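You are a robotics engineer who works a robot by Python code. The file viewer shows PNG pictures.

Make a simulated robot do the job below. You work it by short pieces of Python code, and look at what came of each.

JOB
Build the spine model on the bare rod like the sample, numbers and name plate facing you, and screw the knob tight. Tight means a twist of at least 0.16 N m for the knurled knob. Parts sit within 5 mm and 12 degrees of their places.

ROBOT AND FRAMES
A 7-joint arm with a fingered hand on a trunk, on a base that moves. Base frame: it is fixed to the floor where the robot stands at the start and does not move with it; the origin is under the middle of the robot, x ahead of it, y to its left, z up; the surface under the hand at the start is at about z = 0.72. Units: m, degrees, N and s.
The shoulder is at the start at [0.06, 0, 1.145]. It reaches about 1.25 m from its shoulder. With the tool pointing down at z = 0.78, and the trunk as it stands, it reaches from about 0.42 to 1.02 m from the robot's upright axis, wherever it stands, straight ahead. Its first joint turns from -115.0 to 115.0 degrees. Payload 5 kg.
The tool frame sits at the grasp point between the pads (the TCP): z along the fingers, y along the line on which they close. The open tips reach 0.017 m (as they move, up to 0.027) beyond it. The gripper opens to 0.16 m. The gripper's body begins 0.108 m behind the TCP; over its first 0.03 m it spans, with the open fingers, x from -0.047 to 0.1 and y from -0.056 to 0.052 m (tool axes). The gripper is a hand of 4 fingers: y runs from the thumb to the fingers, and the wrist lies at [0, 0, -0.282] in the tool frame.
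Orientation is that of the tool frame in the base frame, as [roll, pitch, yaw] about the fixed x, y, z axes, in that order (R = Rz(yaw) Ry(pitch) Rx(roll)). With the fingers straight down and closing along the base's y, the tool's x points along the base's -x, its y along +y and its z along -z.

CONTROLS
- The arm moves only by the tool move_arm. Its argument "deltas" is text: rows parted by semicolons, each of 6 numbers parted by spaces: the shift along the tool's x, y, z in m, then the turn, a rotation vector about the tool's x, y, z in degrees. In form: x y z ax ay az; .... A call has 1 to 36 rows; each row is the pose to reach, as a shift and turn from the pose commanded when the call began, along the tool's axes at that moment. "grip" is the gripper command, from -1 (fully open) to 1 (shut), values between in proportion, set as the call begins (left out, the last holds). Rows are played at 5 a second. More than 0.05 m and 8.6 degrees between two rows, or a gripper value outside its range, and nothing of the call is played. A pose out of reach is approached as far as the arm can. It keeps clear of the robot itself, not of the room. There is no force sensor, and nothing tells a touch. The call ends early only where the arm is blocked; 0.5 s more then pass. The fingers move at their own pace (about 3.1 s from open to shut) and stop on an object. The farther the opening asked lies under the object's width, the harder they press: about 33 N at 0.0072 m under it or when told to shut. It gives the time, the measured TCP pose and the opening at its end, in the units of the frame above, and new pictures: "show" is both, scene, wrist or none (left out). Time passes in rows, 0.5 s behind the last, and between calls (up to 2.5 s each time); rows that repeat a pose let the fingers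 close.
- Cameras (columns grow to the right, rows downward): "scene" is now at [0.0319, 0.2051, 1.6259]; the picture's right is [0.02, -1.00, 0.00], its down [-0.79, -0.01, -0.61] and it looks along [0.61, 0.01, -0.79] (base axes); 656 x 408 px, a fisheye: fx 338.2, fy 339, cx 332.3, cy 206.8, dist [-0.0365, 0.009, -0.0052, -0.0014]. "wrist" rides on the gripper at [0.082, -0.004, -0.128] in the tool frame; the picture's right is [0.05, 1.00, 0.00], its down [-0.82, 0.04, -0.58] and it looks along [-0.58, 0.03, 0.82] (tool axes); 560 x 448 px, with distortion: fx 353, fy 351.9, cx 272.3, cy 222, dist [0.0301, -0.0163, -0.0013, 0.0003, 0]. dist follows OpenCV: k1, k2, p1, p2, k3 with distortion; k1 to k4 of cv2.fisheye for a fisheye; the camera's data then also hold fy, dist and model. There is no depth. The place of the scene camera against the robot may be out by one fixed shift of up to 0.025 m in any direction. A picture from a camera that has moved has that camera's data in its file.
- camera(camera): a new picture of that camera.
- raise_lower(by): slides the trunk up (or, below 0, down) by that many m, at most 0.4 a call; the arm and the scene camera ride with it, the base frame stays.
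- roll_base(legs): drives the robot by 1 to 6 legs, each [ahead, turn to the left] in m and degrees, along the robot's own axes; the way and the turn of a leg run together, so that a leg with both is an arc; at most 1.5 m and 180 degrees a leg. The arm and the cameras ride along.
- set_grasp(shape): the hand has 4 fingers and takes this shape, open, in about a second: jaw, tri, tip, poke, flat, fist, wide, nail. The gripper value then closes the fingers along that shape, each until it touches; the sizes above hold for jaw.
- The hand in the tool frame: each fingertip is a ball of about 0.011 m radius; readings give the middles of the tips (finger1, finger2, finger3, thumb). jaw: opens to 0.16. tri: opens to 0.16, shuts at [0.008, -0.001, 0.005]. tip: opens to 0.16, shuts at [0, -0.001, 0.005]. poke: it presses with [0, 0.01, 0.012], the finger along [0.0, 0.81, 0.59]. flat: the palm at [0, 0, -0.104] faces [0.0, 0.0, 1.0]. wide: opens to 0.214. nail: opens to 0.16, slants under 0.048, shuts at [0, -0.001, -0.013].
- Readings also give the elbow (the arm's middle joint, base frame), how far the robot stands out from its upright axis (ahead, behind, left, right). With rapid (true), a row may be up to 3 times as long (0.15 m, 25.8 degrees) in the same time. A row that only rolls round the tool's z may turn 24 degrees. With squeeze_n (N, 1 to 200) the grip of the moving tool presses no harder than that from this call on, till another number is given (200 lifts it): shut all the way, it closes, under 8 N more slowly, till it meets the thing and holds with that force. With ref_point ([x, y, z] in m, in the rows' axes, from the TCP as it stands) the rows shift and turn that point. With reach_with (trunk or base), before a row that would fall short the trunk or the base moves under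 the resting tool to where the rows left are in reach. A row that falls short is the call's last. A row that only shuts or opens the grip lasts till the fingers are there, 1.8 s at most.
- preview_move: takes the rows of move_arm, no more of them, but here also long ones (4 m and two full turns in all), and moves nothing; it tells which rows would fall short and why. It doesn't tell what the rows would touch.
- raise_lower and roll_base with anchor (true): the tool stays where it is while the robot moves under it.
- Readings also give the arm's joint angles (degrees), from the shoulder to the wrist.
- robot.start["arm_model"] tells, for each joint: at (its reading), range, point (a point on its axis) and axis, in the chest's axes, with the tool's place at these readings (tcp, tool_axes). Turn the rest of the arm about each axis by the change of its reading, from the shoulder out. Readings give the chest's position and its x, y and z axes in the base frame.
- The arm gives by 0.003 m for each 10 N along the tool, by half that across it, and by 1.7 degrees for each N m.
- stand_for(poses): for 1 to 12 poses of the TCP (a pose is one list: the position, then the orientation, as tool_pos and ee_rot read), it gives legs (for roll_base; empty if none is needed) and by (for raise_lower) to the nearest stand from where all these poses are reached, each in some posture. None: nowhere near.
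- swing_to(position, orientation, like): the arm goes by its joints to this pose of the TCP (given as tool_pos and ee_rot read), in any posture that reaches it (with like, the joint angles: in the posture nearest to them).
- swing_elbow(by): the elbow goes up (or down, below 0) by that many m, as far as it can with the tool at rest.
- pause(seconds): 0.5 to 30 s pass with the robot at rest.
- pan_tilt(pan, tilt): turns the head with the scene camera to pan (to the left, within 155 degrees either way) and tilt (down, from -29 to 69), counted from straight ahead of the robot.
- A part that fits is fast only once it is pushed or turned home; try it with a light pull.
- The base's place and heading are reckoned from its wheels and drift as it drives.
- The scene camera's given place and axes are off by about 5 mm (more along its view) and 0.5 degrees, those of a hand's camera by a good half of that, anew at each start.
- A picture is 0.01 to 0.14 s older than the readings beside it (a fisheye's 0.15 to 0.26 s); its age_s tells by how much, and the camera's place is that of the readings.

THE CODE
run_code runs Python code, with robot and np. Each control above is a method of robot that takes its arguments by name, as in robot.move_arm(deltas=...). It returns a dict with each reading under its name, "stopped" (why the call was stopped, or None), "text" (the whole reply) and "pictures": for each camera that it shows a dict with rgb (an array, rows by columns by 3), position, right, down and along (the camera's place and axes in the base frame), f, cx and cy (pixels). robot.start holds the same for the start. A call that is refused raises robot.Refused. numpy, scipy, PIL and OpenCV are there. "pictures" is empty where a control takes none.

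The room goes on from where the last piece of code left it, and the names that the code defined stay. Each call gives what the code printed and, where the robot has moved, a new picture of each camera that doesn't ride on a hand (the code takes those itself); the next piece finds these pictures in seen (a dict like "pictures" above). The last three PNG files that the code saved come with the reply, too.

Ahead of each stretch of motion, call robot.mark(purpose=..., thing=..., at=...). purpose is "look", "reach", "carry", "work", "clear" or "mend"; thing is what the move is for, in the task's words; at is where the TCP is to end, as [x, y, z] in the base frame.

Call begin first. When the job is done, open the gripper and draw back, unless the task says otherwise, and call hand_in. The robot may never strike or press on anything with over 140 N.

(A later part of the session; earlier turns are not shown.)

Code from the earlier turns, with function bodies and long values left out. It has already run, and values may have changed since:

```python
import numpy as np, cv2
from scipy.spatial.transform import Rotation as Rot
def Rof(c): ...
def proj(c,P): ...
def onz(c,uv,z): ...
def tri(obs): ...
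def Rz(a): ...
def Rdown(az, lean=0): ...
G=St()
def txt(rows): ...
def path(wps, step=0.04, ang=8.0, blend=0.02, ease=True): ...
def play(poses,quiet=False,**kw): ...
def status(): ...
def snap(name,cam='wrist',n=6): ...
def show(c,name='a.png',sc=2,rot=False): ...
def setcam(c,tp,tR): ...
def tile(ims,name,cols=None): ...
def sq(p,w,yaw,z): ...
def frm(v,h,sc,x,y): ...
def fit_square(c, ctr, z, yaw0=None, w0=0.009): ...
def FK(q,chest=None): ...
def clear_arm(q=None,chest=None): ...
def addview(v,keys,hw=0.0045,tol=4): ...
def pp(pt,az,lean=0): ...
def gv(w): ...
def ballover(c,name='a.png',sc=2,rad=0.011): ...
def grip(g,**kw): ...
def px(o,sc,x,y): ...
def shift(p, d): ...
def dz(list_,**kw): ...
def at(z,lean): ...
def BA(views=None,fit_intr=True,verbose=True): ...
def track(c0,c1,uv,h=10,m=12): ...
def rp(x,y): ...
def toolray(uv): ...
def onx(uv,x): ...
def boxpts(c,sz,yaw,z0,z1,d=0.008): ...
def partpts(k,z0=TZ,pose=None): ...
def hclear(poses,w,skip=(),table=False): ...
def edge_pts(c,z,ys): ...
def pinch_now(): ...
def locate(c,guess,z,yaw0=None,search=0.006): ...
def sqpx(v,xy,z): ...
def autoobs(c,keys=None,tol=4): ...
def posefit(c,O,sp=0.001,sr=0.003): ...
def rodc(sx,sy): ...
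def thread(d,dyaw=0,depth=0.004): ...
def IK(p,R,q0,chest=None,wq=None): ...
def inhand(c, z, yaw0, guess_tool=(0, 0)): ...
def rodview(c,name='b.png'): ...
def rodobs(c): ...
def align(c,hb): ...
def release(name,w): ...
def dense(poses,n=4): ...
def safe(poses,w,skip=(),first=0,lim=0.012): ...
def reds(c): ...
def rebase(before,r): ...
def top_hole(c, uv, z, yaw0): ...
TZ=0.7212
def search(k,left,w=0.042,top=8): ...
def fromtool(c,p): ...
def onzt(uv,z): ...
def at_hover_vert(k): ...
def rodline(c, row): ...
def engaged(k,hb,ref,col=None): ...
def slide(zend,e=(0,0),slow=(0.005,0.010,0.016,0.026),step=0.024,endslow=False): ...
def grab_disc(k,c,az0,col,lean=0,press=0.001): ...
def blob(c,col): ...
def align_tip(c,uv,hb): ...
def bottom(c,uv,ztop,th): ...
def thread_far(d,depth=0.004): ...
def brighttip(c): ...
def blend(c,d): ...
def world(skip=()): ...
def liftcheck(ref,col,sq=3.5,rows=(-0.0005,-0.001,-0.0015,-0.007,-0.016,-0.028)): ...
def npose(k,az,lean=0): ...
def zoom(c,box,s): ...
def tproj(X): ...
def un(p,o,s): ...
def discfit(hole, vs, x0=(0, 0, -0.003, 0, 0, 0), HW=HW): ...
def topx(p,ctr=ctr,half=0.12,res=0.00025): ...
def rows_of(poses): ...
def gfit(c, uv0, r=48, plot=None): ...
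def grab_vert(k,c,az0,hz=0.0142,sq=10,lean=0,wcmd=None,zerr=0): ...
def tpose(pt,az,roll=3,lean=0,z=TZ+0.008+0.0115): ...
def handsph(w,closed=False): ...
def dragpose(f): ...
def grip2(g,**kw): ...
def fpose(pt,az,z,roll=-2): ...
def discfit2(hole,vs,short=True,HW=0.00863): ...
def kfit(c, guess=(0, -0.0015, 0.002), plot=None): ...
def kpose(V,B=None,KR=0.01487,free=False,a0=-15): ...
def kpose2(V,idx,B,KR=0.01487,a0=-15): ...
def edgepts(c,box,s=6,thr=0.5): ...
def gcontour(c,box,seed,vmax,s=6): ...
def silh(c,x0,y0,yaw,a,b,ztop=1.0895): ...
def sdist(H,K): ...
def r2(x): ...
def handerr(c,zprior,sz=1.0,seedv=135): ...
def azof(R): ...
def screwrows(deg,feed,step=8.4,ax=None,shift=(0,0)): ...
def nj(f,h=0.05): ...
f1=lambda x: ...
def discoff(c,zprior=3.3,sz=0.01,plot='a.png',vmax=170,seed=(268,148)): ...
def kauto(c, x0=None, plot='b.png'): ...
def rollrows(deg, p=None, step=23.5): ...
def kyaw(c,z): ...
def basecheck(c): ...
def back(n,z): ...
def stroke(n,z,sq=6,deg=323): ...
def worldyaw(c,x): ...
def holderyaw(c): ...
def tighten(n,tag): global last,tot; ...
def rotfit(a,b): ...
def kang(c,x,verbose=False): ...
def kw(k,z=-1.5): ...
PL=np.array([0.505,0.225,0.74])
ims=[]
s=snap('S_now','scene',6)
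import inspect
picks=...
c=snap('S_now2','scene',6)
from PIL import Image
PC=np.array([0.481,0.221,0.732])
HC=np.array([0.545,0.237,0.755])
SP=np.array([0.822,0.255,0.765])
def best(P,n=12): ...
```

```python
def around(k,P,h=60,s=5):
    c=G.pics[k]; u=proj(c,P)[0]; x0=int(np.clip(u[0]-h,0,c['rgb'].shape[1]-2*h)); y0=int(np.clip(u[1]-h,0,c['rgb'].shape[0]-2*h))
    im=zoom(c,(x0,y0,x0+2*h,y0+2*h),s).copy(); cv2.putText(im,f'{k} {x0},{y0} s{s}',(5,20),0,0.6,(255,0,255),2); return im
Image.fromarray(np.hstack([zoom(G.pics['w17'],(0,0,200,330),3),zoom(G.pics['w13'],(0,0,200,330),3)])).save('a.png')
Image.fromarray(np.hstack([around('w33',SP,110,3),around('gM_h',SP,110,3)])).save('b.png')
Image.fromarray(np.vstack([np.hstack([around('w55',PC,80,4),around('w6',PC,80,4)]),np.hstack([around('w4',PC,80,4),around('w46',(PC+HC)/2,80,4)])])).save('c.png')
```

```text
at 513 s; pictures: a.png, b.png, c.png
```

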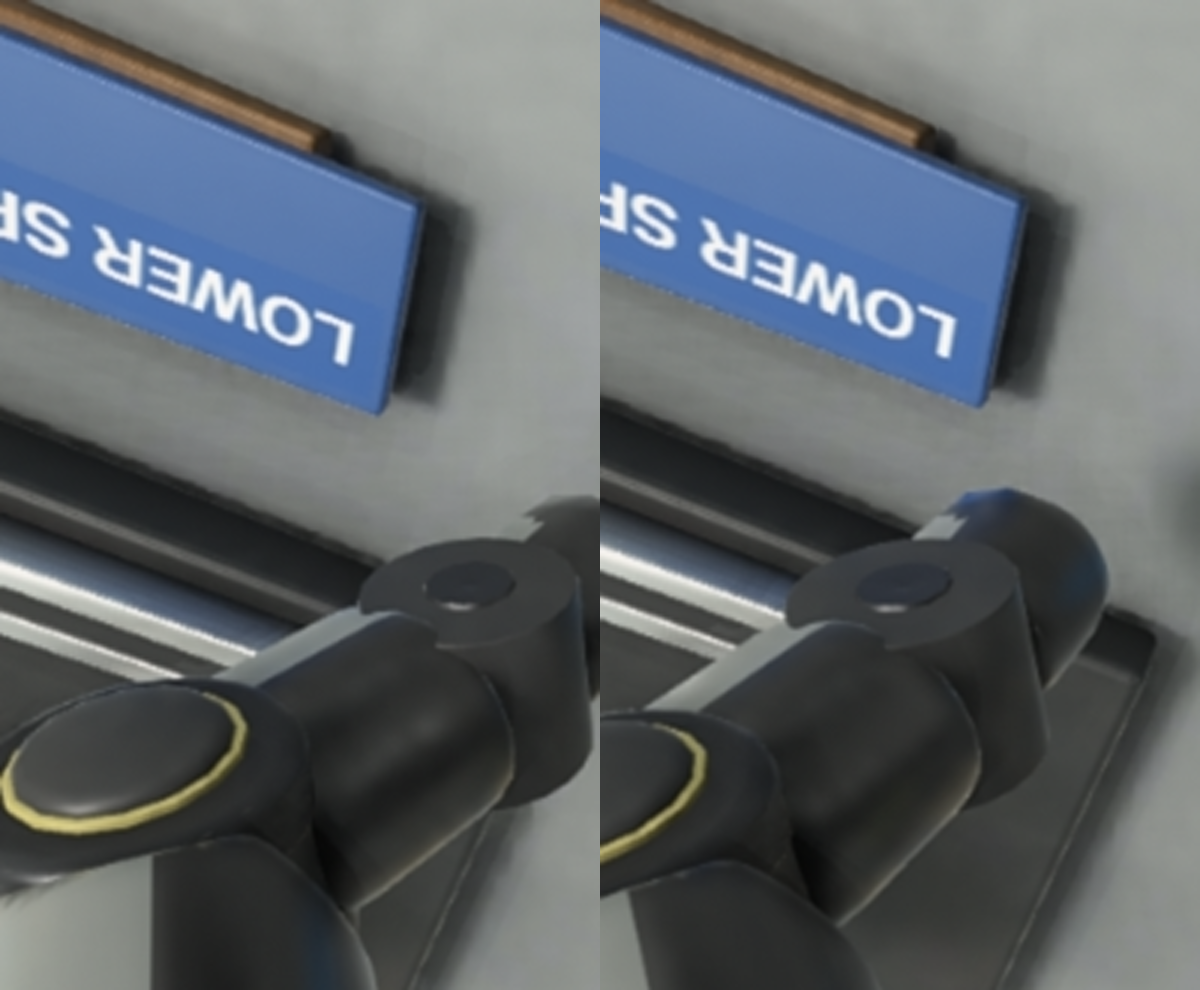

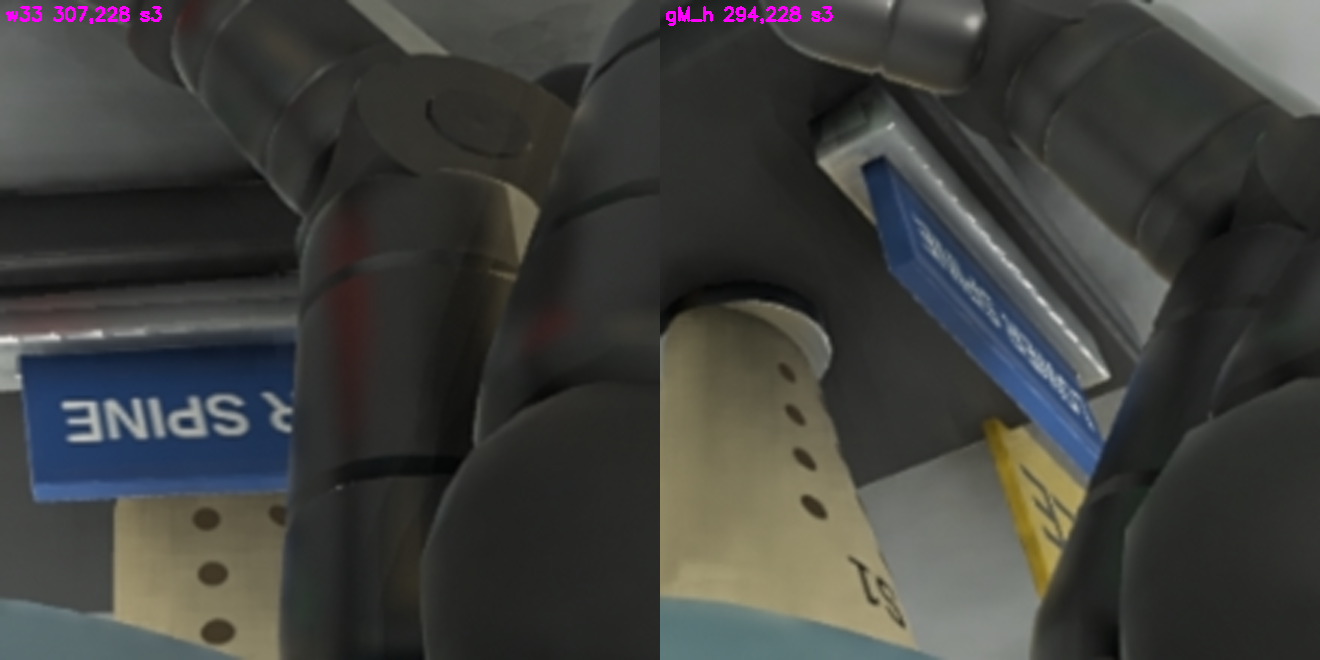

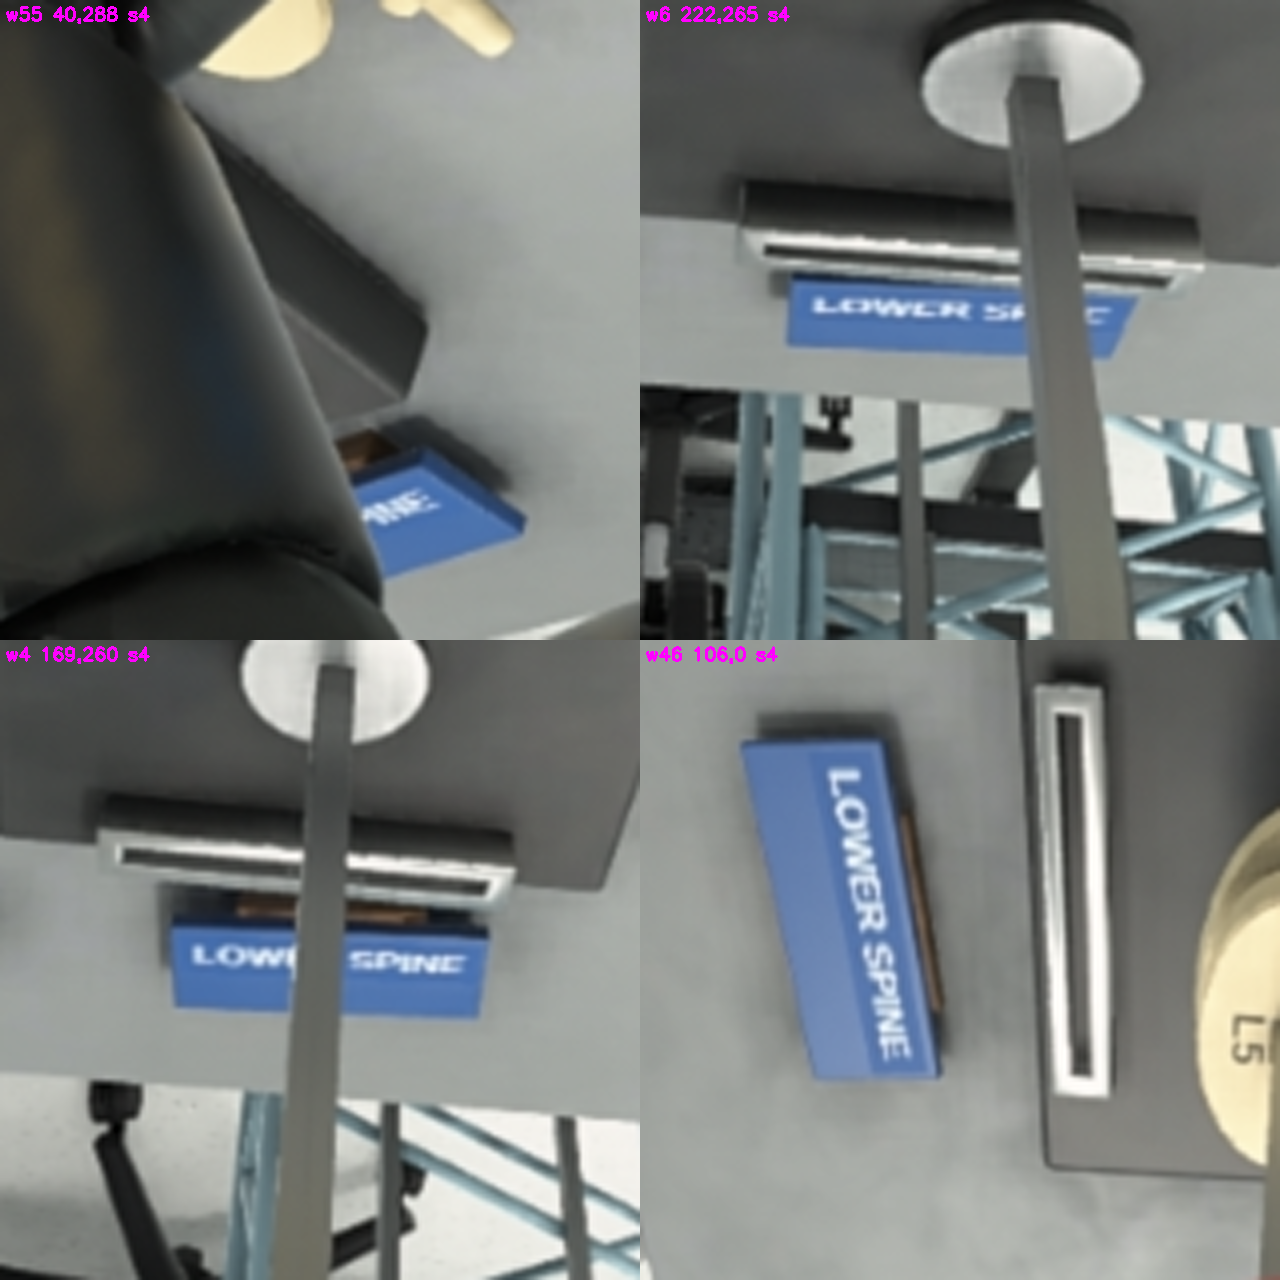

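```python
def gam(im,g=0.6): return (255*(im/255.)**g).astype(np.uint8)
A=gam(zoom(G.pics['w17'],(70,20,170,150),8)); B=gam(zoom(G.pics['w55'],(110,380,185,440),10))
B=np.vstack([B,np.zeros((A.shape[0]-B.shape[0],B.shape[1],3),np.uint8)])
Image.fromarray(np.hstack([A,B])).save('a.png')
Image.fromarray(gam(zoom(G.pics['w4'],(185,290,305,360),11))).save('b.png')
Image.fromarray(gam(zoom(G.pics['gM_h'],(335,245,455,400),7))).save('c.png')
print(robot.start['arm_model'])
```

```text
{'at': [-3.97, 25.72, 18.3, 107.12, -10.36, 48.76, -62.58], 'range': [[-112.0, 112.0], [-18.0, 155.0], [-147.0, 147.0], [2.0, 147.0], [-164.0, 164.0], [-115.0, 115.0], [-172.0, 172.0]], 'point': [[0.0599, -0.0001, -0.0999], [0.0599, -0.0001, 0.0001], [0.1247, 0.0043, 0.135], [0.3119, 0.0309, 0.432], [0.4388, 0.088, 0.3668], [0.6479, 0.1968, 0.1604], [0.6479, 0.1969, 0.0904]], 'axis': [[0.0001, 0.0001, -1.0], [-0.0692, 0.9976, 0.0001], [0.4329, 0.0299, 0.901], [-0.3478, 0.9276, 0.1363], [0.6674, 0.3471, -0.6589], [-0.4606, 0.8876, 0.0011], [-0.0001, 0.0012, -1.0]], 'slides': [False, False, False, False, False, False, False], 'tcp': [0.6479, 0.1971, -0.1213], 'tool_axes': [[-1.0, -0.0001, 0.0001], [-0.0001, 1.0, 0.0012], [-0.0001, 0.0012, -1.0]]}
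at 513 s; pictures: a.png, b.png, c.png
```

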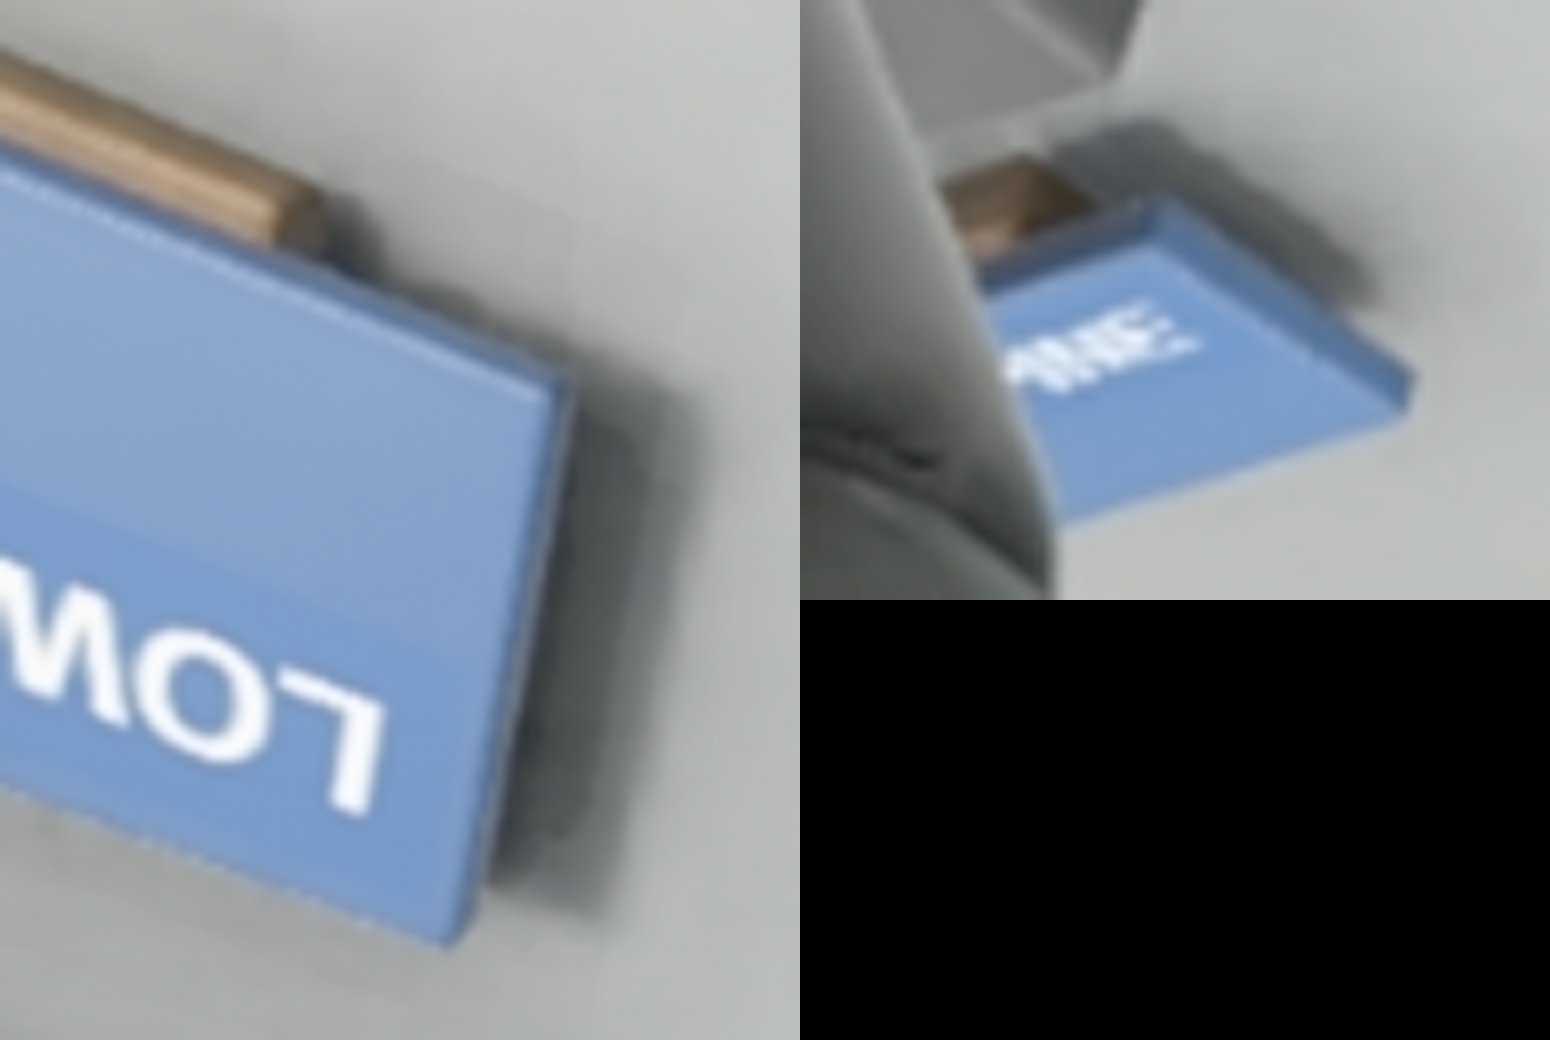

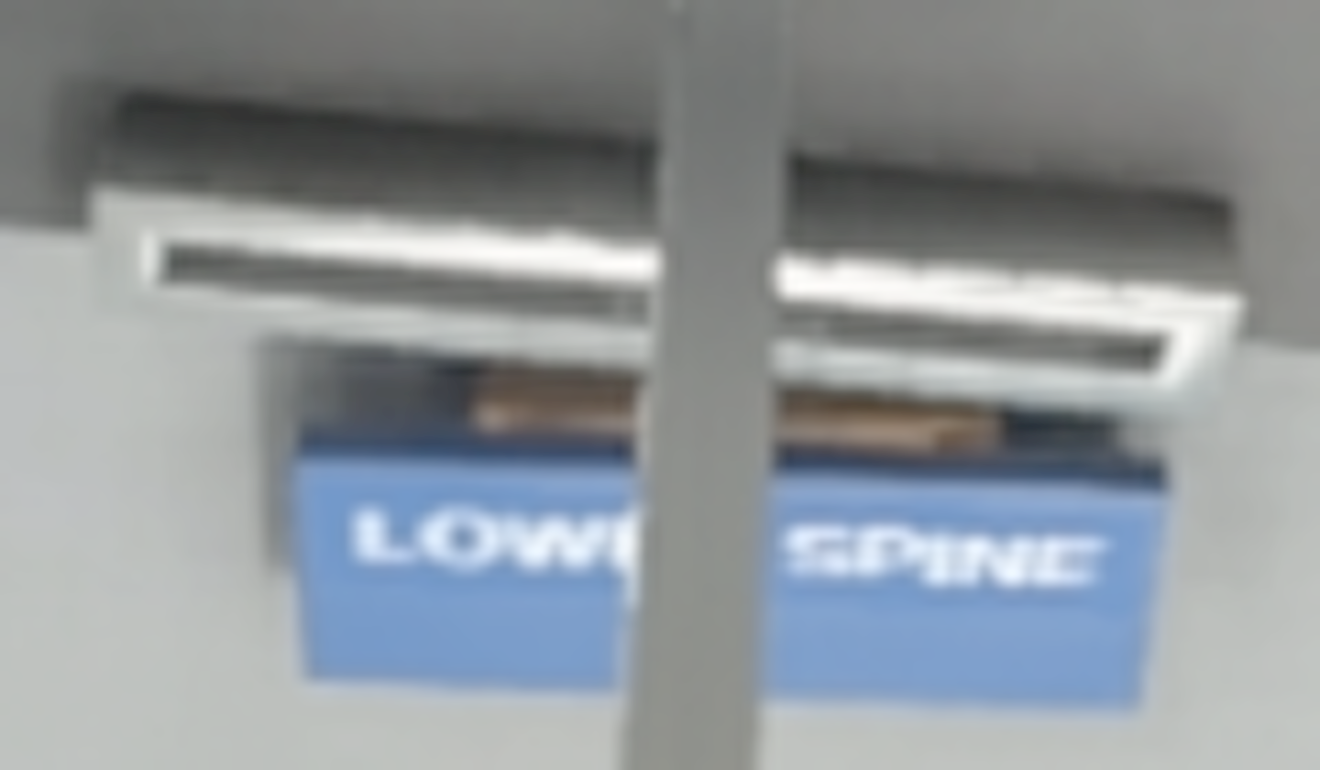

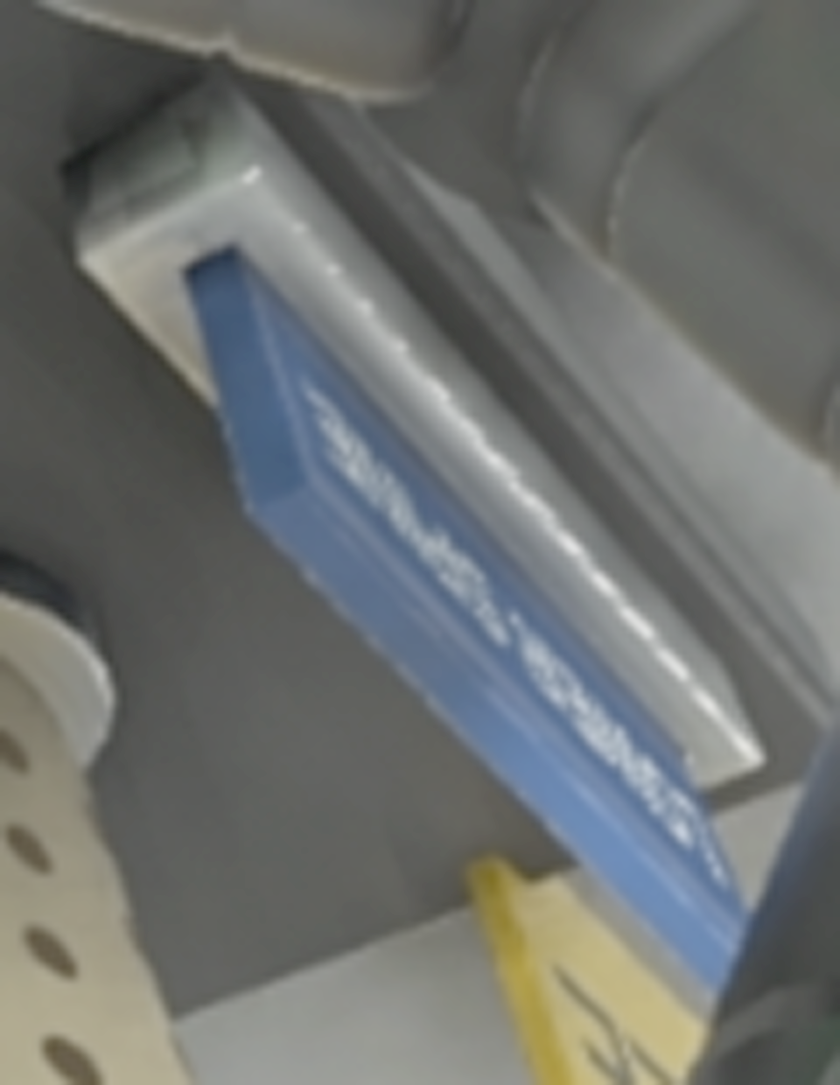

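```python
from scipy.optimize import least_squares
# local coords: a=+1 far(top edge)/-1 near ; b=+1 left / -1 right
O=[]
def add(n,o,s,items):
    for key,px in items: O.append((n,key,un(px,o,s)))
add('w17',(70,20),8,[(('P',-1,1,1),(552,402)),(('P',1,1,1),(450,952)),(('P',-1,1,0),(580,380)),(('S',-1,1,1),(280,215)),(('S',-1,1,0),(322,190))])
add('w55',(110,380),10,[(('P',1,-1,1),(350,245)),(('P',-1,-1,1),(607,416)),(('P',1,-1,0),(365,192)),(('P',-1,-1,0),(620,372)),(('S',1,-1,0),(228,152)),(('S',1,-1,1),(210,215))])
add('w4',(185,290),11,[(('P',1,1,1),(297,460)),(('P',1,-1,1),(1170,494)),(('P',-1,-1,1),(1138,710)),(('P',-1,1,1),(308,678)),(('P',1,1,0),(300,425)),(('P',1,-1,0),(1167,460)),(('S',1,1,1),(475,408)),(('S',1,-1,1),(1000,425)),
 (('H',1,1,1),(90,190)),(('H',1,-1,1),(1245,298)),(('H',-1,-1,1),(1198,422)),(('H',-1,1,1),(90,315)),(('H',1,1,0),(118,92)),(('H',1,-1,0),(1233,200)),
 (('L',1,1,1),(163,243)),(('L',-1,1,1),(160,282)),(('L',1,-1,1),(1175,337)),(('L',-1,-1,1),(1162,376))])
kk={'TL':(1,1),'TR':(1,-1),'BR':(-1,-1),'BL':(-1,1)}
for k,d in picks.items():
    for n,p in d.items(): add(n,G.po[n],5,[(('P',)+kk[k]+(1,),p)])
add('l1c',(200,0),5,[(('H',-1,-1,1),(124,346)),(('H',-1,1,1),(589,366)),(('H',1,1,1),(584,449)),(('H',1,-1,1),(124,425))])
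Image.fromarray(np.hstack([gam(zoom(G.pics['w46'],(130,0,235,125),8),0.8),gam(zoom(G.pics['w56'],(130,0,235,125),8),0.8)])).save('a.png')
Image.fromarray(gam(zoom(G.pics['w6'],(240,300,375,360),11),0.8)).save('b.png')
Image.fromarray(gam(zoom(G.pics['l1c'],(210,0,330,100),11),0.8)).save('c.png')
```

```text
at 513 s; pictures: a.png, b.png, c.png
```

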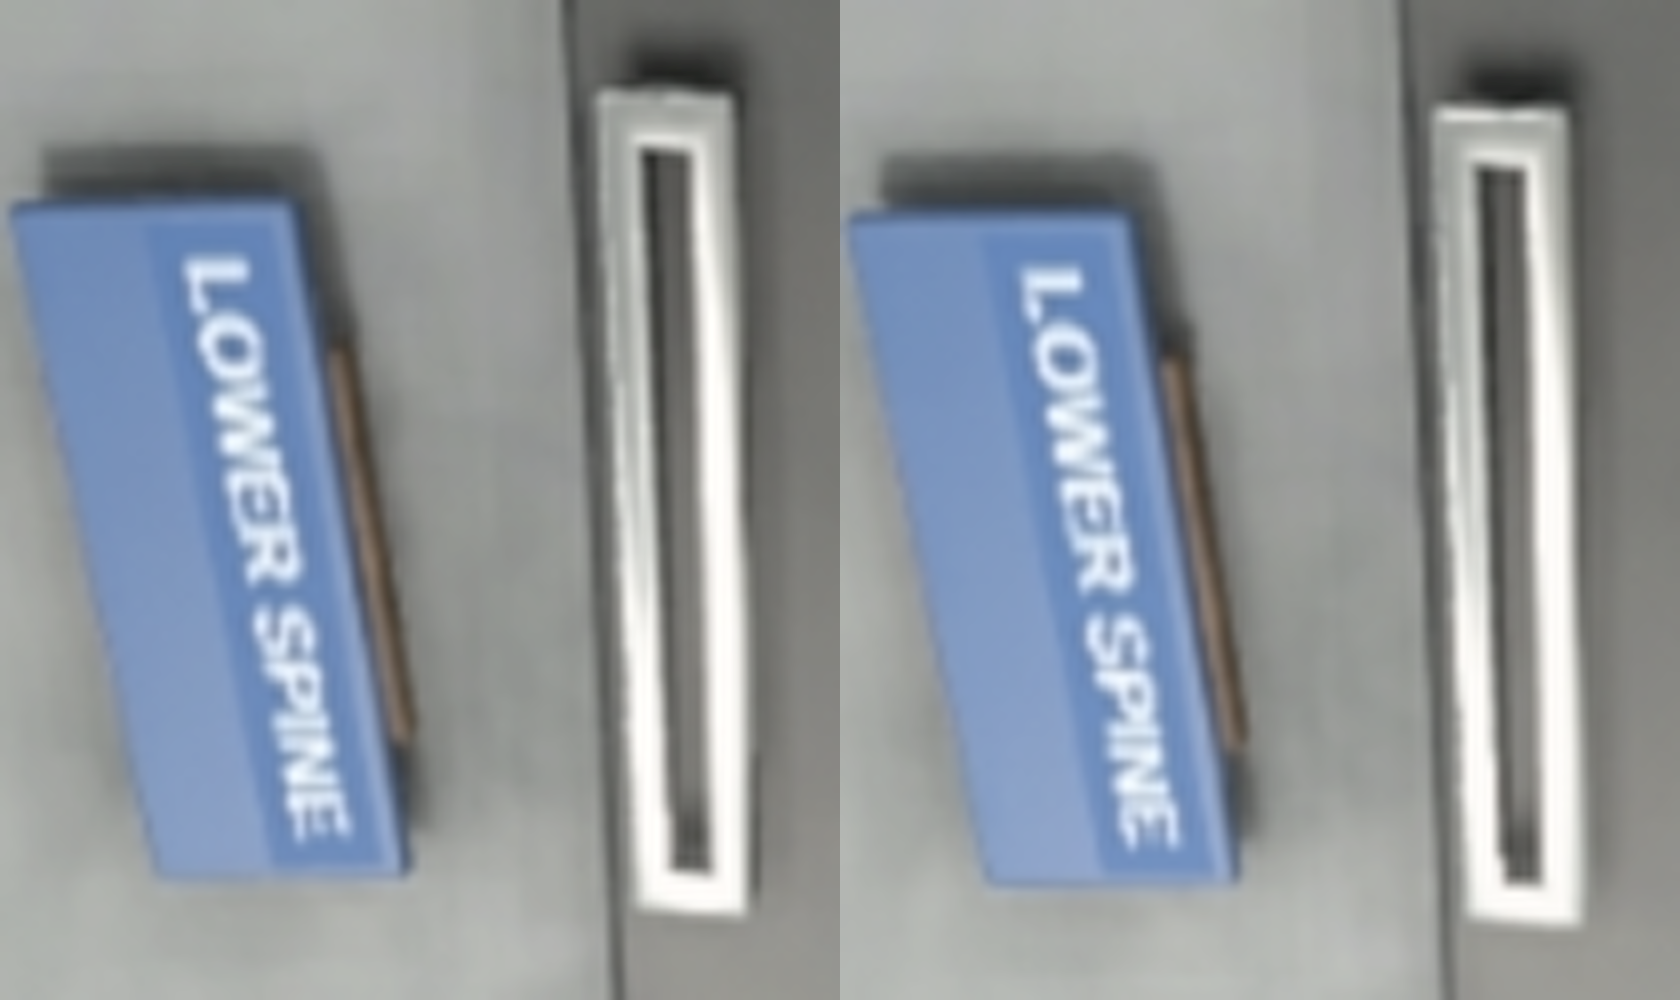

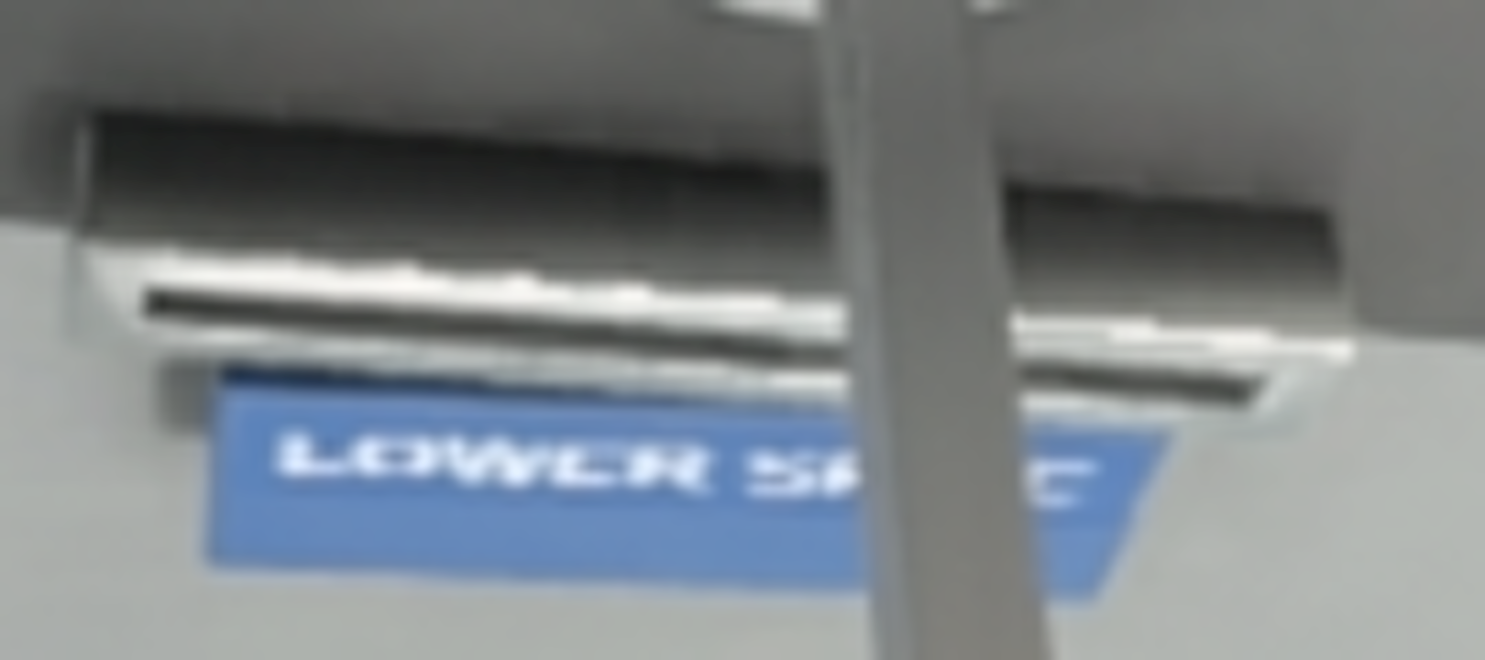

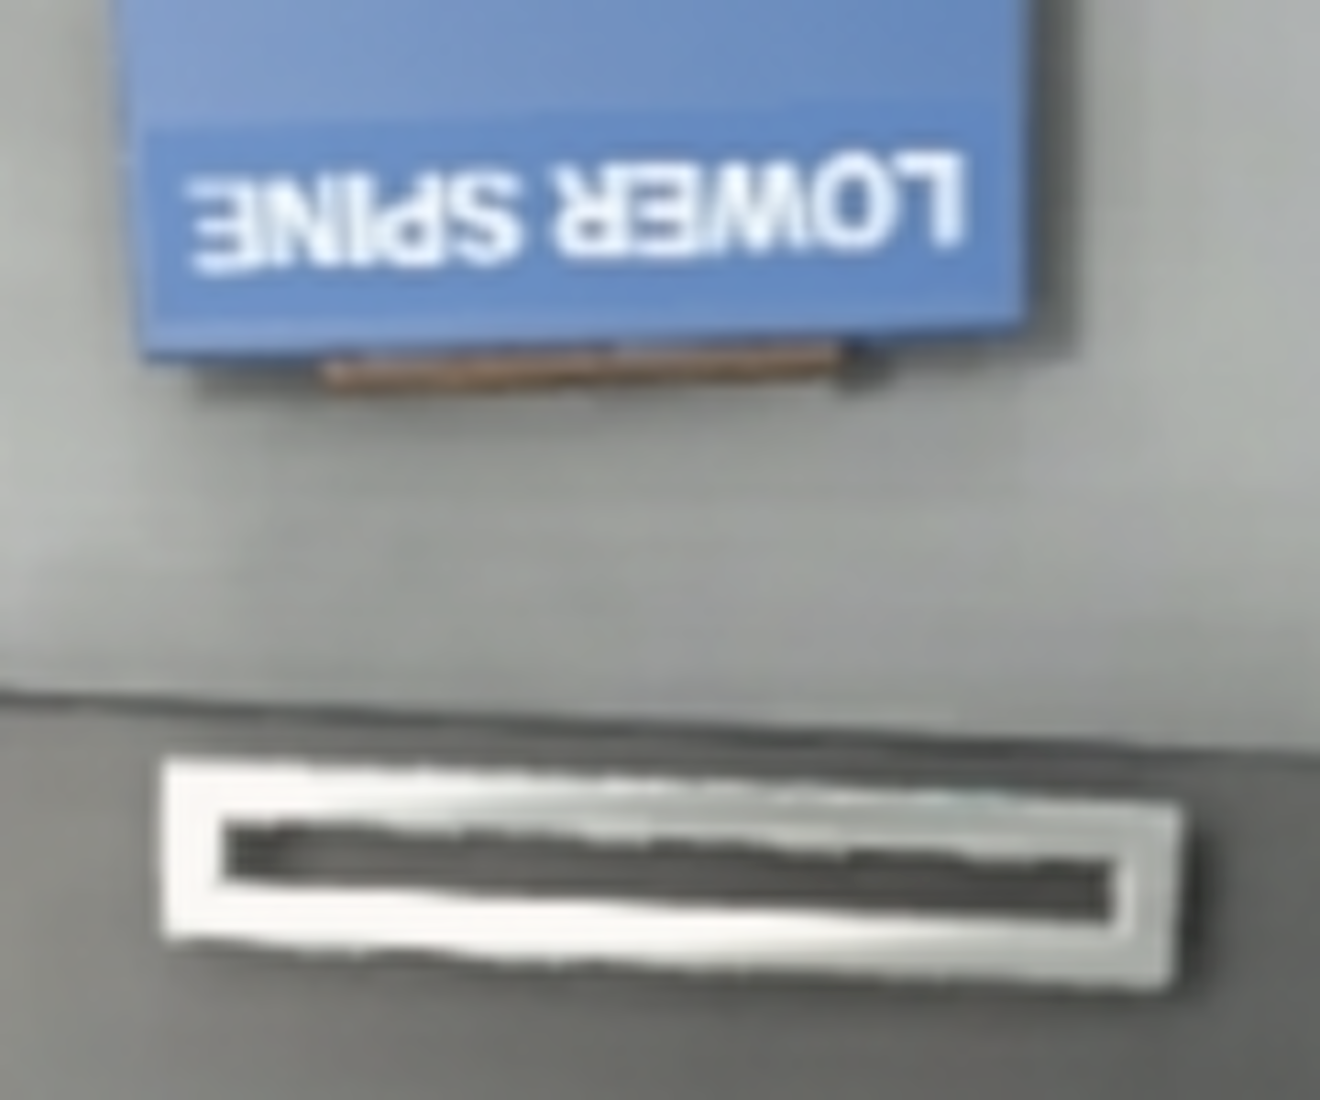

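```python
add('w46',(130,0),8,[(('P',-1,1,1),(12,212)),(('P',1,1,1),(288,208)),(('P',1,-1,1),(403,878)),(('P',-1,-1,1),(160,880)),(('H',-1,1,1),(598,90)),(('H',1,1,1),(733,92)),(('H',1,-1,1),(748,915)),(('H',-1,-1,1),(638,908)),
 (('L',-1,1,1),(642,148)),(('L',1,1,1),(692,151)),(('L',1,-1,1),(711,874)),(('L',-1,-1,1),(672,870)),(('S',1,1,1),(350,348)),(('S',1,-1,1),(412,740))])
add('w6',(240,300),11,[(('P',1,1,1),(220,385)),(('P',-1,1,1),(207,565)),(('P',-1,-1,1),(1095,602)),(('H',1,1,0),(90,108)),(('H',1,-1,0),(1333,212)),(('H',1,1,1),(75,245)),(('H',1,-1,1),(1355,348)),
 (('L',1,1,1),(145,285)),(('L',-1,1,1),(145,317)),(('L',1,-1,1),(1268,378)),(('L',-1,-1,1),(1250,408))])
add('l1c',(210,0),11,[(('P',1,-1,1),(138,350)),(('P',1,1,1),(1027,318)),(('L',-1,-1,1),(223,820)),(('L',1,-1,1),(223,884)),(('L',-1,1,1),(1117,862)),(('L',1,1,1),(1113,924)),(('S',1,-1,1),(322,388)),(('S',1,1,1),(843,365))])
names=sorted({o[0] for o in O})
KEYS=['px','py','pyaw','pL','pW','pT','ptop','sx','sy','sL','sW','hx','hy','hyaw','hL','hW','htop','hbot','lL','lW']
X0=np.array([.481,.221,10.5,.083,.035,.004,.733,.481,.221,.05,.04,.545,.237,6.4,.094,.016,.755,.742,.084,.006])
def mpt(m,key):
    t,a,b,up=key
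    if t=='P': c=(m['px'],m['py']);y=m['pyaw'];L=m['pL'];W=m['pW'];z=m['ptop']-(0 if up else m['pT'])
    if t=='S': c=(m['sx'],m['sy']);y=m['pyaw'];L=m['sL'];W=m['sW'];z=m['ptop']-m['pT'] if up else TZ
    if t=='H': c=(m['hx'],m['hy']);y=m['hyaw'];L=m['hL'];W=m['hW'];z=m['htop'] if up else m['hbot']
    if t=='L': c=(m['hx'],m['hy']);y=m['hyaw'];L=m['lL'];W=m['lW'];z=m['htop']
    return np.r_[c,z]+Rz(y)@np.array([a*W/2,b*L/2,0])
def offc(c,d):
    c=dict(c); Q=Rot.from_rotvec(np.radians(d[3:])).as_matrix(); c['position']=np.array(c['position'])+d[:3]/1000
    for k in('right','down','along'): c[k]=Q@np.array(c[k])
    return c
def res(x):
    m=dict(zip(KEYS,x[:20])); D=x[20:].reshape(-1,6); C={n:offc(G.pics[n],D[i]) for i,n in enumerate(names)}
    r=[(proj(C[n],mpt(m,k))[0]-uv)/0.4 for n,k,uv in O]
    return np.r_[np.ravel(r),(D/np.array([1.5]*3+[.15]*3)).ravel()]
s=least_squares(res,np.r_[X0,np.zeros(6*len(names))],x_scale='jac',loss='soft_l1')
cov=np.linalg.inv(s.jac.T@s.jac); PM=dict(zip(KEYS,s.x[:20]))
for i,k in enumerate(KEYS): print(k,round(s.x[i],4),'+-',round(np.sqrt(cov[i,i]),4))
print(np.abs(s.fun[:2*len(O)]).mean()*.4); print(dict(zip(names,s.x[20:].reshape(-1,6).round(1).tolist())))
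```

```text
px 0.4807 +- 0.0007
py 0.2208 +- 0.0007
pyaw 10.4772 +- 0.1355
pL 0.083 +- 0.0002
pW 0.0349 +- 0.0002
pT 0.0047 +- 0.0003
ptop 0.7325 +- 0.0004
sx 0.4809 +- 0.0007
sy 0.2207 +- 0.0007
sL 0.05 +- 0.0004
sW 0.0399 +- 0.0004
hx 0.543 +- 0.0006
hy 0.2391 +- 0.0007
hyaw 6.1204 +- 0.1489
hL 0.0955 +- 0.0003
hW 0.0154 +- 0.0003
htop 0.7517 +- 0.0004
hbot 0.7406 +- 0.0005
lL 0.0844 +- 0.0003
lW 0.0053 +- 0.0003
0.21421698686019908
{'K_t0': [0.1, -0.7, 0.7, -0.1, 0.0, 0.0], 'K_ul4': [-0.5, -0.0, 0.1, -0.0, 0.0, -0.0], 'K_w1': [-0.7, -0.0, 0.2, -0.0, 0.1, 0.0], 'gF_rel': [0.0, 0.3, -0.7, 0.1, -0.0, 0.0], 'gH_rel': [-0.3, 0.2, -0.2, 0.0, 0.0, 0.0], 'l1c': [0.2, 0.0, -0.6, -0.0, -0.0, -0.1], 'w17': [0.0, -1.2, -0.3, -0.0, -0.0, 0.0], 'w4': [0.2, 1.6, -1.1, 0.0, -0.1, 0.0], 'w46': [0.3, -0.0, 1.1, 0.0, -0.0, -0.1], 'w55': [0.4, 0.9, 1.0, 0.1, -0.0, -0.0], 'w6': [0.2, -0.9, 0.5, -0.1, 0.1, 0.0]}
at 513 s; pictures: none, as the robot has not moved
```

```python
PY=10.48; HY=6.15
pv=Rz(PY)@np.array([1.,0,0]); hv=Rz(HY)@np.array([1.,0,0])
P0=np.array([0.4807,0.2208,0]); H0=np.array([0.543,0.2391,0])
for back in (0.2,0.25,0.3):
    ch=np.array(G.last['chest position'])-[back,0,0]; q=np.array([-10,15,0,110,0,40,93.])
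    for nm,p,R in [('pick',P0+pv*0.008+[0,0,0.739],Rdown(PY,-13)),('pick2',P0-pv*0.015+[0,0,0.739],Rdown(PY,-4)),('mid',P0+[0,0,0.79],Rdown(PY,-35)),('place',H0+[0,0,0.766],Rdown(HY,-76))]:
        q,e=IK(p,R,q,ch); pts,_,_=FK(q,ch); print(back,nm,q.round(0),round(e,2),'elb',pts[3].round(2),'wr',pts[5].round(2),clear_arm(q,ch), hclear([(p,R)],0.095,('plate',)) if back==0.25 else '')
```

```text
0.2 pick [-11.  31.   0. 128.  -1.   8.  92.] 0.0 elb [0.22 0.17 1.43] wr [0.43 0.21 1.01] {'rod': 0.077, 'sample': 0.332} 
0.2 pick2 [-11.  31.   0. 125.  -0.  20.  91.] 0.0 elb [0.23 0.17 1.43] wr [0.45 0.21 1.02] {'rod': 0.082, 'sample': 0.338} 
0.2 mid [-11.  24.   0. 142.   1. -22.  89.] 0.0 elb [0.18 0.16 1.46] wr [0.32 0.19 1.02] {'rod': 0.124, 'sample': 0.38} 
0.2 place [-16.  53.   0. 142.  10. -90.  92.] 0.0 elb [0.34 0.23 1.29] wr [0.27 0.21 0.83] {'rod': 0.104, 'sample': 0.361} 
0.25 pick [-10.  34.   0. 121.   0.  12.  89.] 0.0 elb [0.19 0.17 1.41] wr [0.43 0.21 1.01] {'rod': 0.077, 'sample': 0.332} [(0.016, 'stack'), (0.025, 'base'), (0.039, 'rod')]
0.25 pick2 [-10.  35.   0. 118.   0.  24.  90.] 0.0 elb [0.2  0.17 1.41] wr [0.45 0.21 1.02] {'rod': 0.082, 'sample': 0.338} [(0.017, 'stack'), (0.04, 'rod'), (0.046, 'base')]
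0.25 mid [-10.  27.   0. 136.  -1. -18.  90.] 0.0 elb [0.15 0.16 1.45] wr [0.32 0.19 1.02] {'rod': 0.124, 'sample': 0.38} [(0.049, 'base'), (0.082, 'stack'), (0.105, 'rod')]
0.25 place [-14.  52.   0. 136.   8. -84.  91.] 0.0 elb [0.29 0.21 1.3 ] wr [0.27 0.21 0.83] {'rod': 0.104, 'sample': 0.361} [(0.002, 'base'), (0.041, 'stack'), (0.064, 'rod')]
0.3 pick [ -9.  37.   0. 114.   1.  16.  88.] 0.0 elb [0.17 0.17 1.39] wr [0.43 0.21 1.01] {'rod': 0.077, 'sample': 0.332} 
0.3 pick2 [ -9.  38.   0. 110.   0.  28.  89.] 0.0 elb [0.17 0.17 1.39] wr [0.45 0.21 1.02] {'rod': 0.082, 'sample': 0.338} 
0.3 mid [ -9.  30.   0. 129.  -3. -14.  92.] 0.0 elb [0.12 0.16 1.43] wr [0.32 0.19 1.02] {'rod': 0.124, 'sample': 0.38} 
0.3 place [-12.  52.   0. 130.   6. -78.  90.] 0.0 elb [0.24 0.2  1.3 ] wr [0.27 0.21 0.83] {'rod': 0.104, 'sample': 0.361}
at 513 s; pictures: none, as the robot has not moved
```

```python
robot.mark(purpose='clear',thing='knob',at=[0.59,0.244,1.165])
ps=path([(G.p+[0,0,0.035],Rdown(-48,0)),(G.p+[-0.012,0,0.062],Rdown(-28,0))],0.03,8)
print([ (p.round(3)) for p,R in ps])
play(ps)
robot.mark(purpose='reach',thing='name plate',at=[0.287,0.244,1.165])
b=G.last; r=robot.roll_base(legs=[[-0.3,0]]); print(r['text']); rebase(b,r); status()
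```

```text
[array([0.599, 0.245, 1.111]), array([0.599, 0.245, 1.131]), array([0.596, 0.245, 1.146]), array([0.592, 0.245, 1.155]), array([0.589, 0.245, 1.163]), array([0.587, 0.245, 1.166])]
t 515.4 tcp [0.5873, 0.2452, 1.1669] err mm [0.  0.6 1.4] deg [ 0.09  0.18 -0.2 ] open 0.0516 q [-7.4, -3.4, 8.2, 107.8, 0.7, 75.7, 133.7] elb [0.1479, 0.1216, 1.5211] chest [0.0756, 0.1137, 1.0219]
time: 517.9
tool_pos: [0.2855, 0.246, 1.1674]
ee_rot: [-180.0, 0.2, -28.3]
opening: 0.0516
shape: tip
fingertips: [[0.0287, 0.1238, -0.015], [-0.0003, 0.0366, 0.0064], [-0.0302, 0.1246, -0.0149], [0.0001, -0.0376, 0.0036]]
joint angles: [-7.5, -3.4, 8.2, 107.8, 0.7, 75.7, 133.7]
elbow: [-0.1546, 0.1227, 1.5242]
trunk travel left (down, up): [-0.376, 0.614]
robot x, y, heading: [-0.2288, 0.1165, 0.0]
stands out: [0.613, 0.31, 0.35, 0.35]
chest position: [-0.2256, 0.1137, 1.0213]
chest axes: [[1.0, -0.0007, -0.0001], [0.0007, 1.0, -0.0001], [0.0001, 0.0001, 1.0]]
head pan, tilt: [1.1, 52.6]
t 517.9 tcp [0.2855, 0.246, 1.1674] err mm [-0.8  2.1  2.5] deg [ 0.09  0.18 -0.22] open 0.0516 q [-7.5, -3.4, 8.2, 107.8, 0.7, 75.7, 133.7] elb [-0.1546, 0.1227, 1.5242] chest [-0.2256, 0.1137, 1.0213]
at 518 s; pictures: scene
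```

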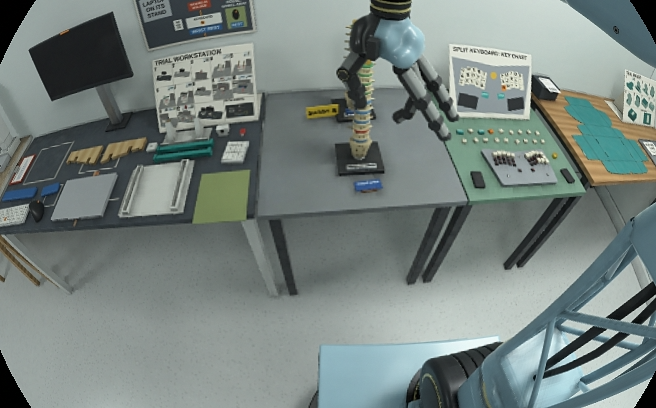

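```python
hov=P0+pv*0.000+[0,0,0.80]
ps=path([(P0-pv*0.03+[0,0,0.88],Rdown(PY,-12)),(hov,Rdown(PY,-13))],0.045,8)
safe(ps,0.1)
pr=robot.preview_move(deltas=txt(rows_of(ps))); print(pr['text'])
robot.mark(purpose='reach',thing='name plate',at=hov.round(3).tolist())
play(ps,grip=gv(0.1))
c=snap('P_h'); show(c,'a.png',2)
```

```text
clear [(0.024, 'stack'), (0.045, 'plate'), (0.047, 'rod')] rows 11
every row is in reach
fingertips at the last pose, as now bent (base frame): [[0.527, 0.105, 0.823], [0.487, 0.188, 0.796], [0.469, 0.094, 0.809], [0.473, 0.26, 0.798]]
t 521.1 tcp [0.4802, 0.2243, 0.7986] err mm [-0.5  3.5 -1.4] deg [ 0.06  0.21 -0.26] open 0.0963 q [-4.2, 31.0, 6.6, 114.1, -8.1, 22.5, 96.4] elb [0.1275, 0.1406, 1.4285] chest [-0.2253, 0.1138, 1.0208]
at 521 s; pictures: scene, a.png
```

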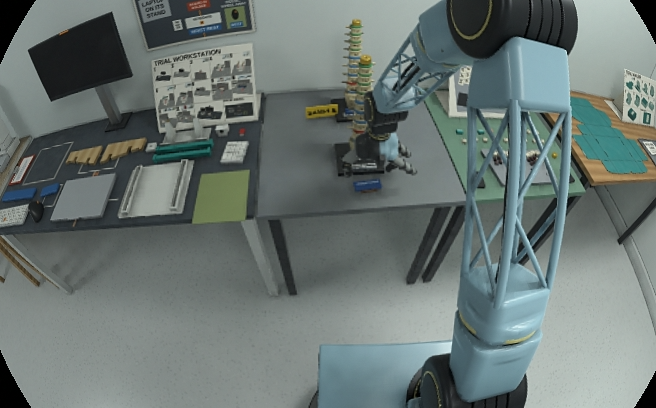

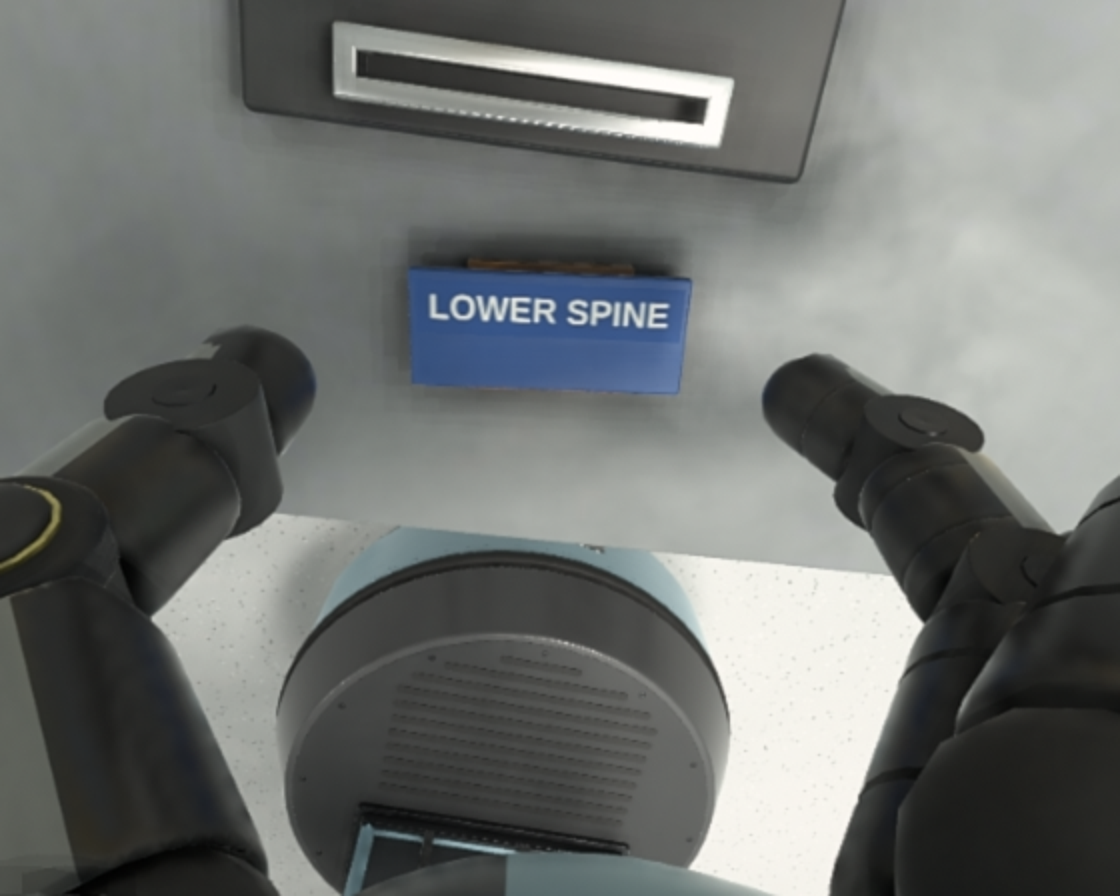

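```python
c=snap('P_h',n=12); print(G.last['fingertips'],G.last['opening'])
Image.fromarray(gam(zoom(c,(155,0,380,90),7),0.8)).save('a.png')
Image.fromarray(gam(zoom(c,(190,115,360,210),9),0.7)).save('b.png')
print(c['position'],c['right'],c['down'],c['along'],c['f'],c.get('fy'),c['cx'],c['cy'],c['dist'])
```

```text
[[0.0287, 0.1238, -0.015], [-0.0003, 0.0602, 0.0061], [-0.0302, 0.1246, -0.0149], [0.0005, -0.0622, 0.0041]] 0.0963
[0.5297 0.2385 0.942 ] [ 0.2273 -0.9738  0.0102] [-0.9003 -0.2061  0.3832] [-0.371  -0.0962 -0.9237] 353.0 351.9 272.3 222.0 [ 0.0301 -0.0163 -0.0013  0.0003  0.    ]
at 521 s; pictures: a.png, b.png
```

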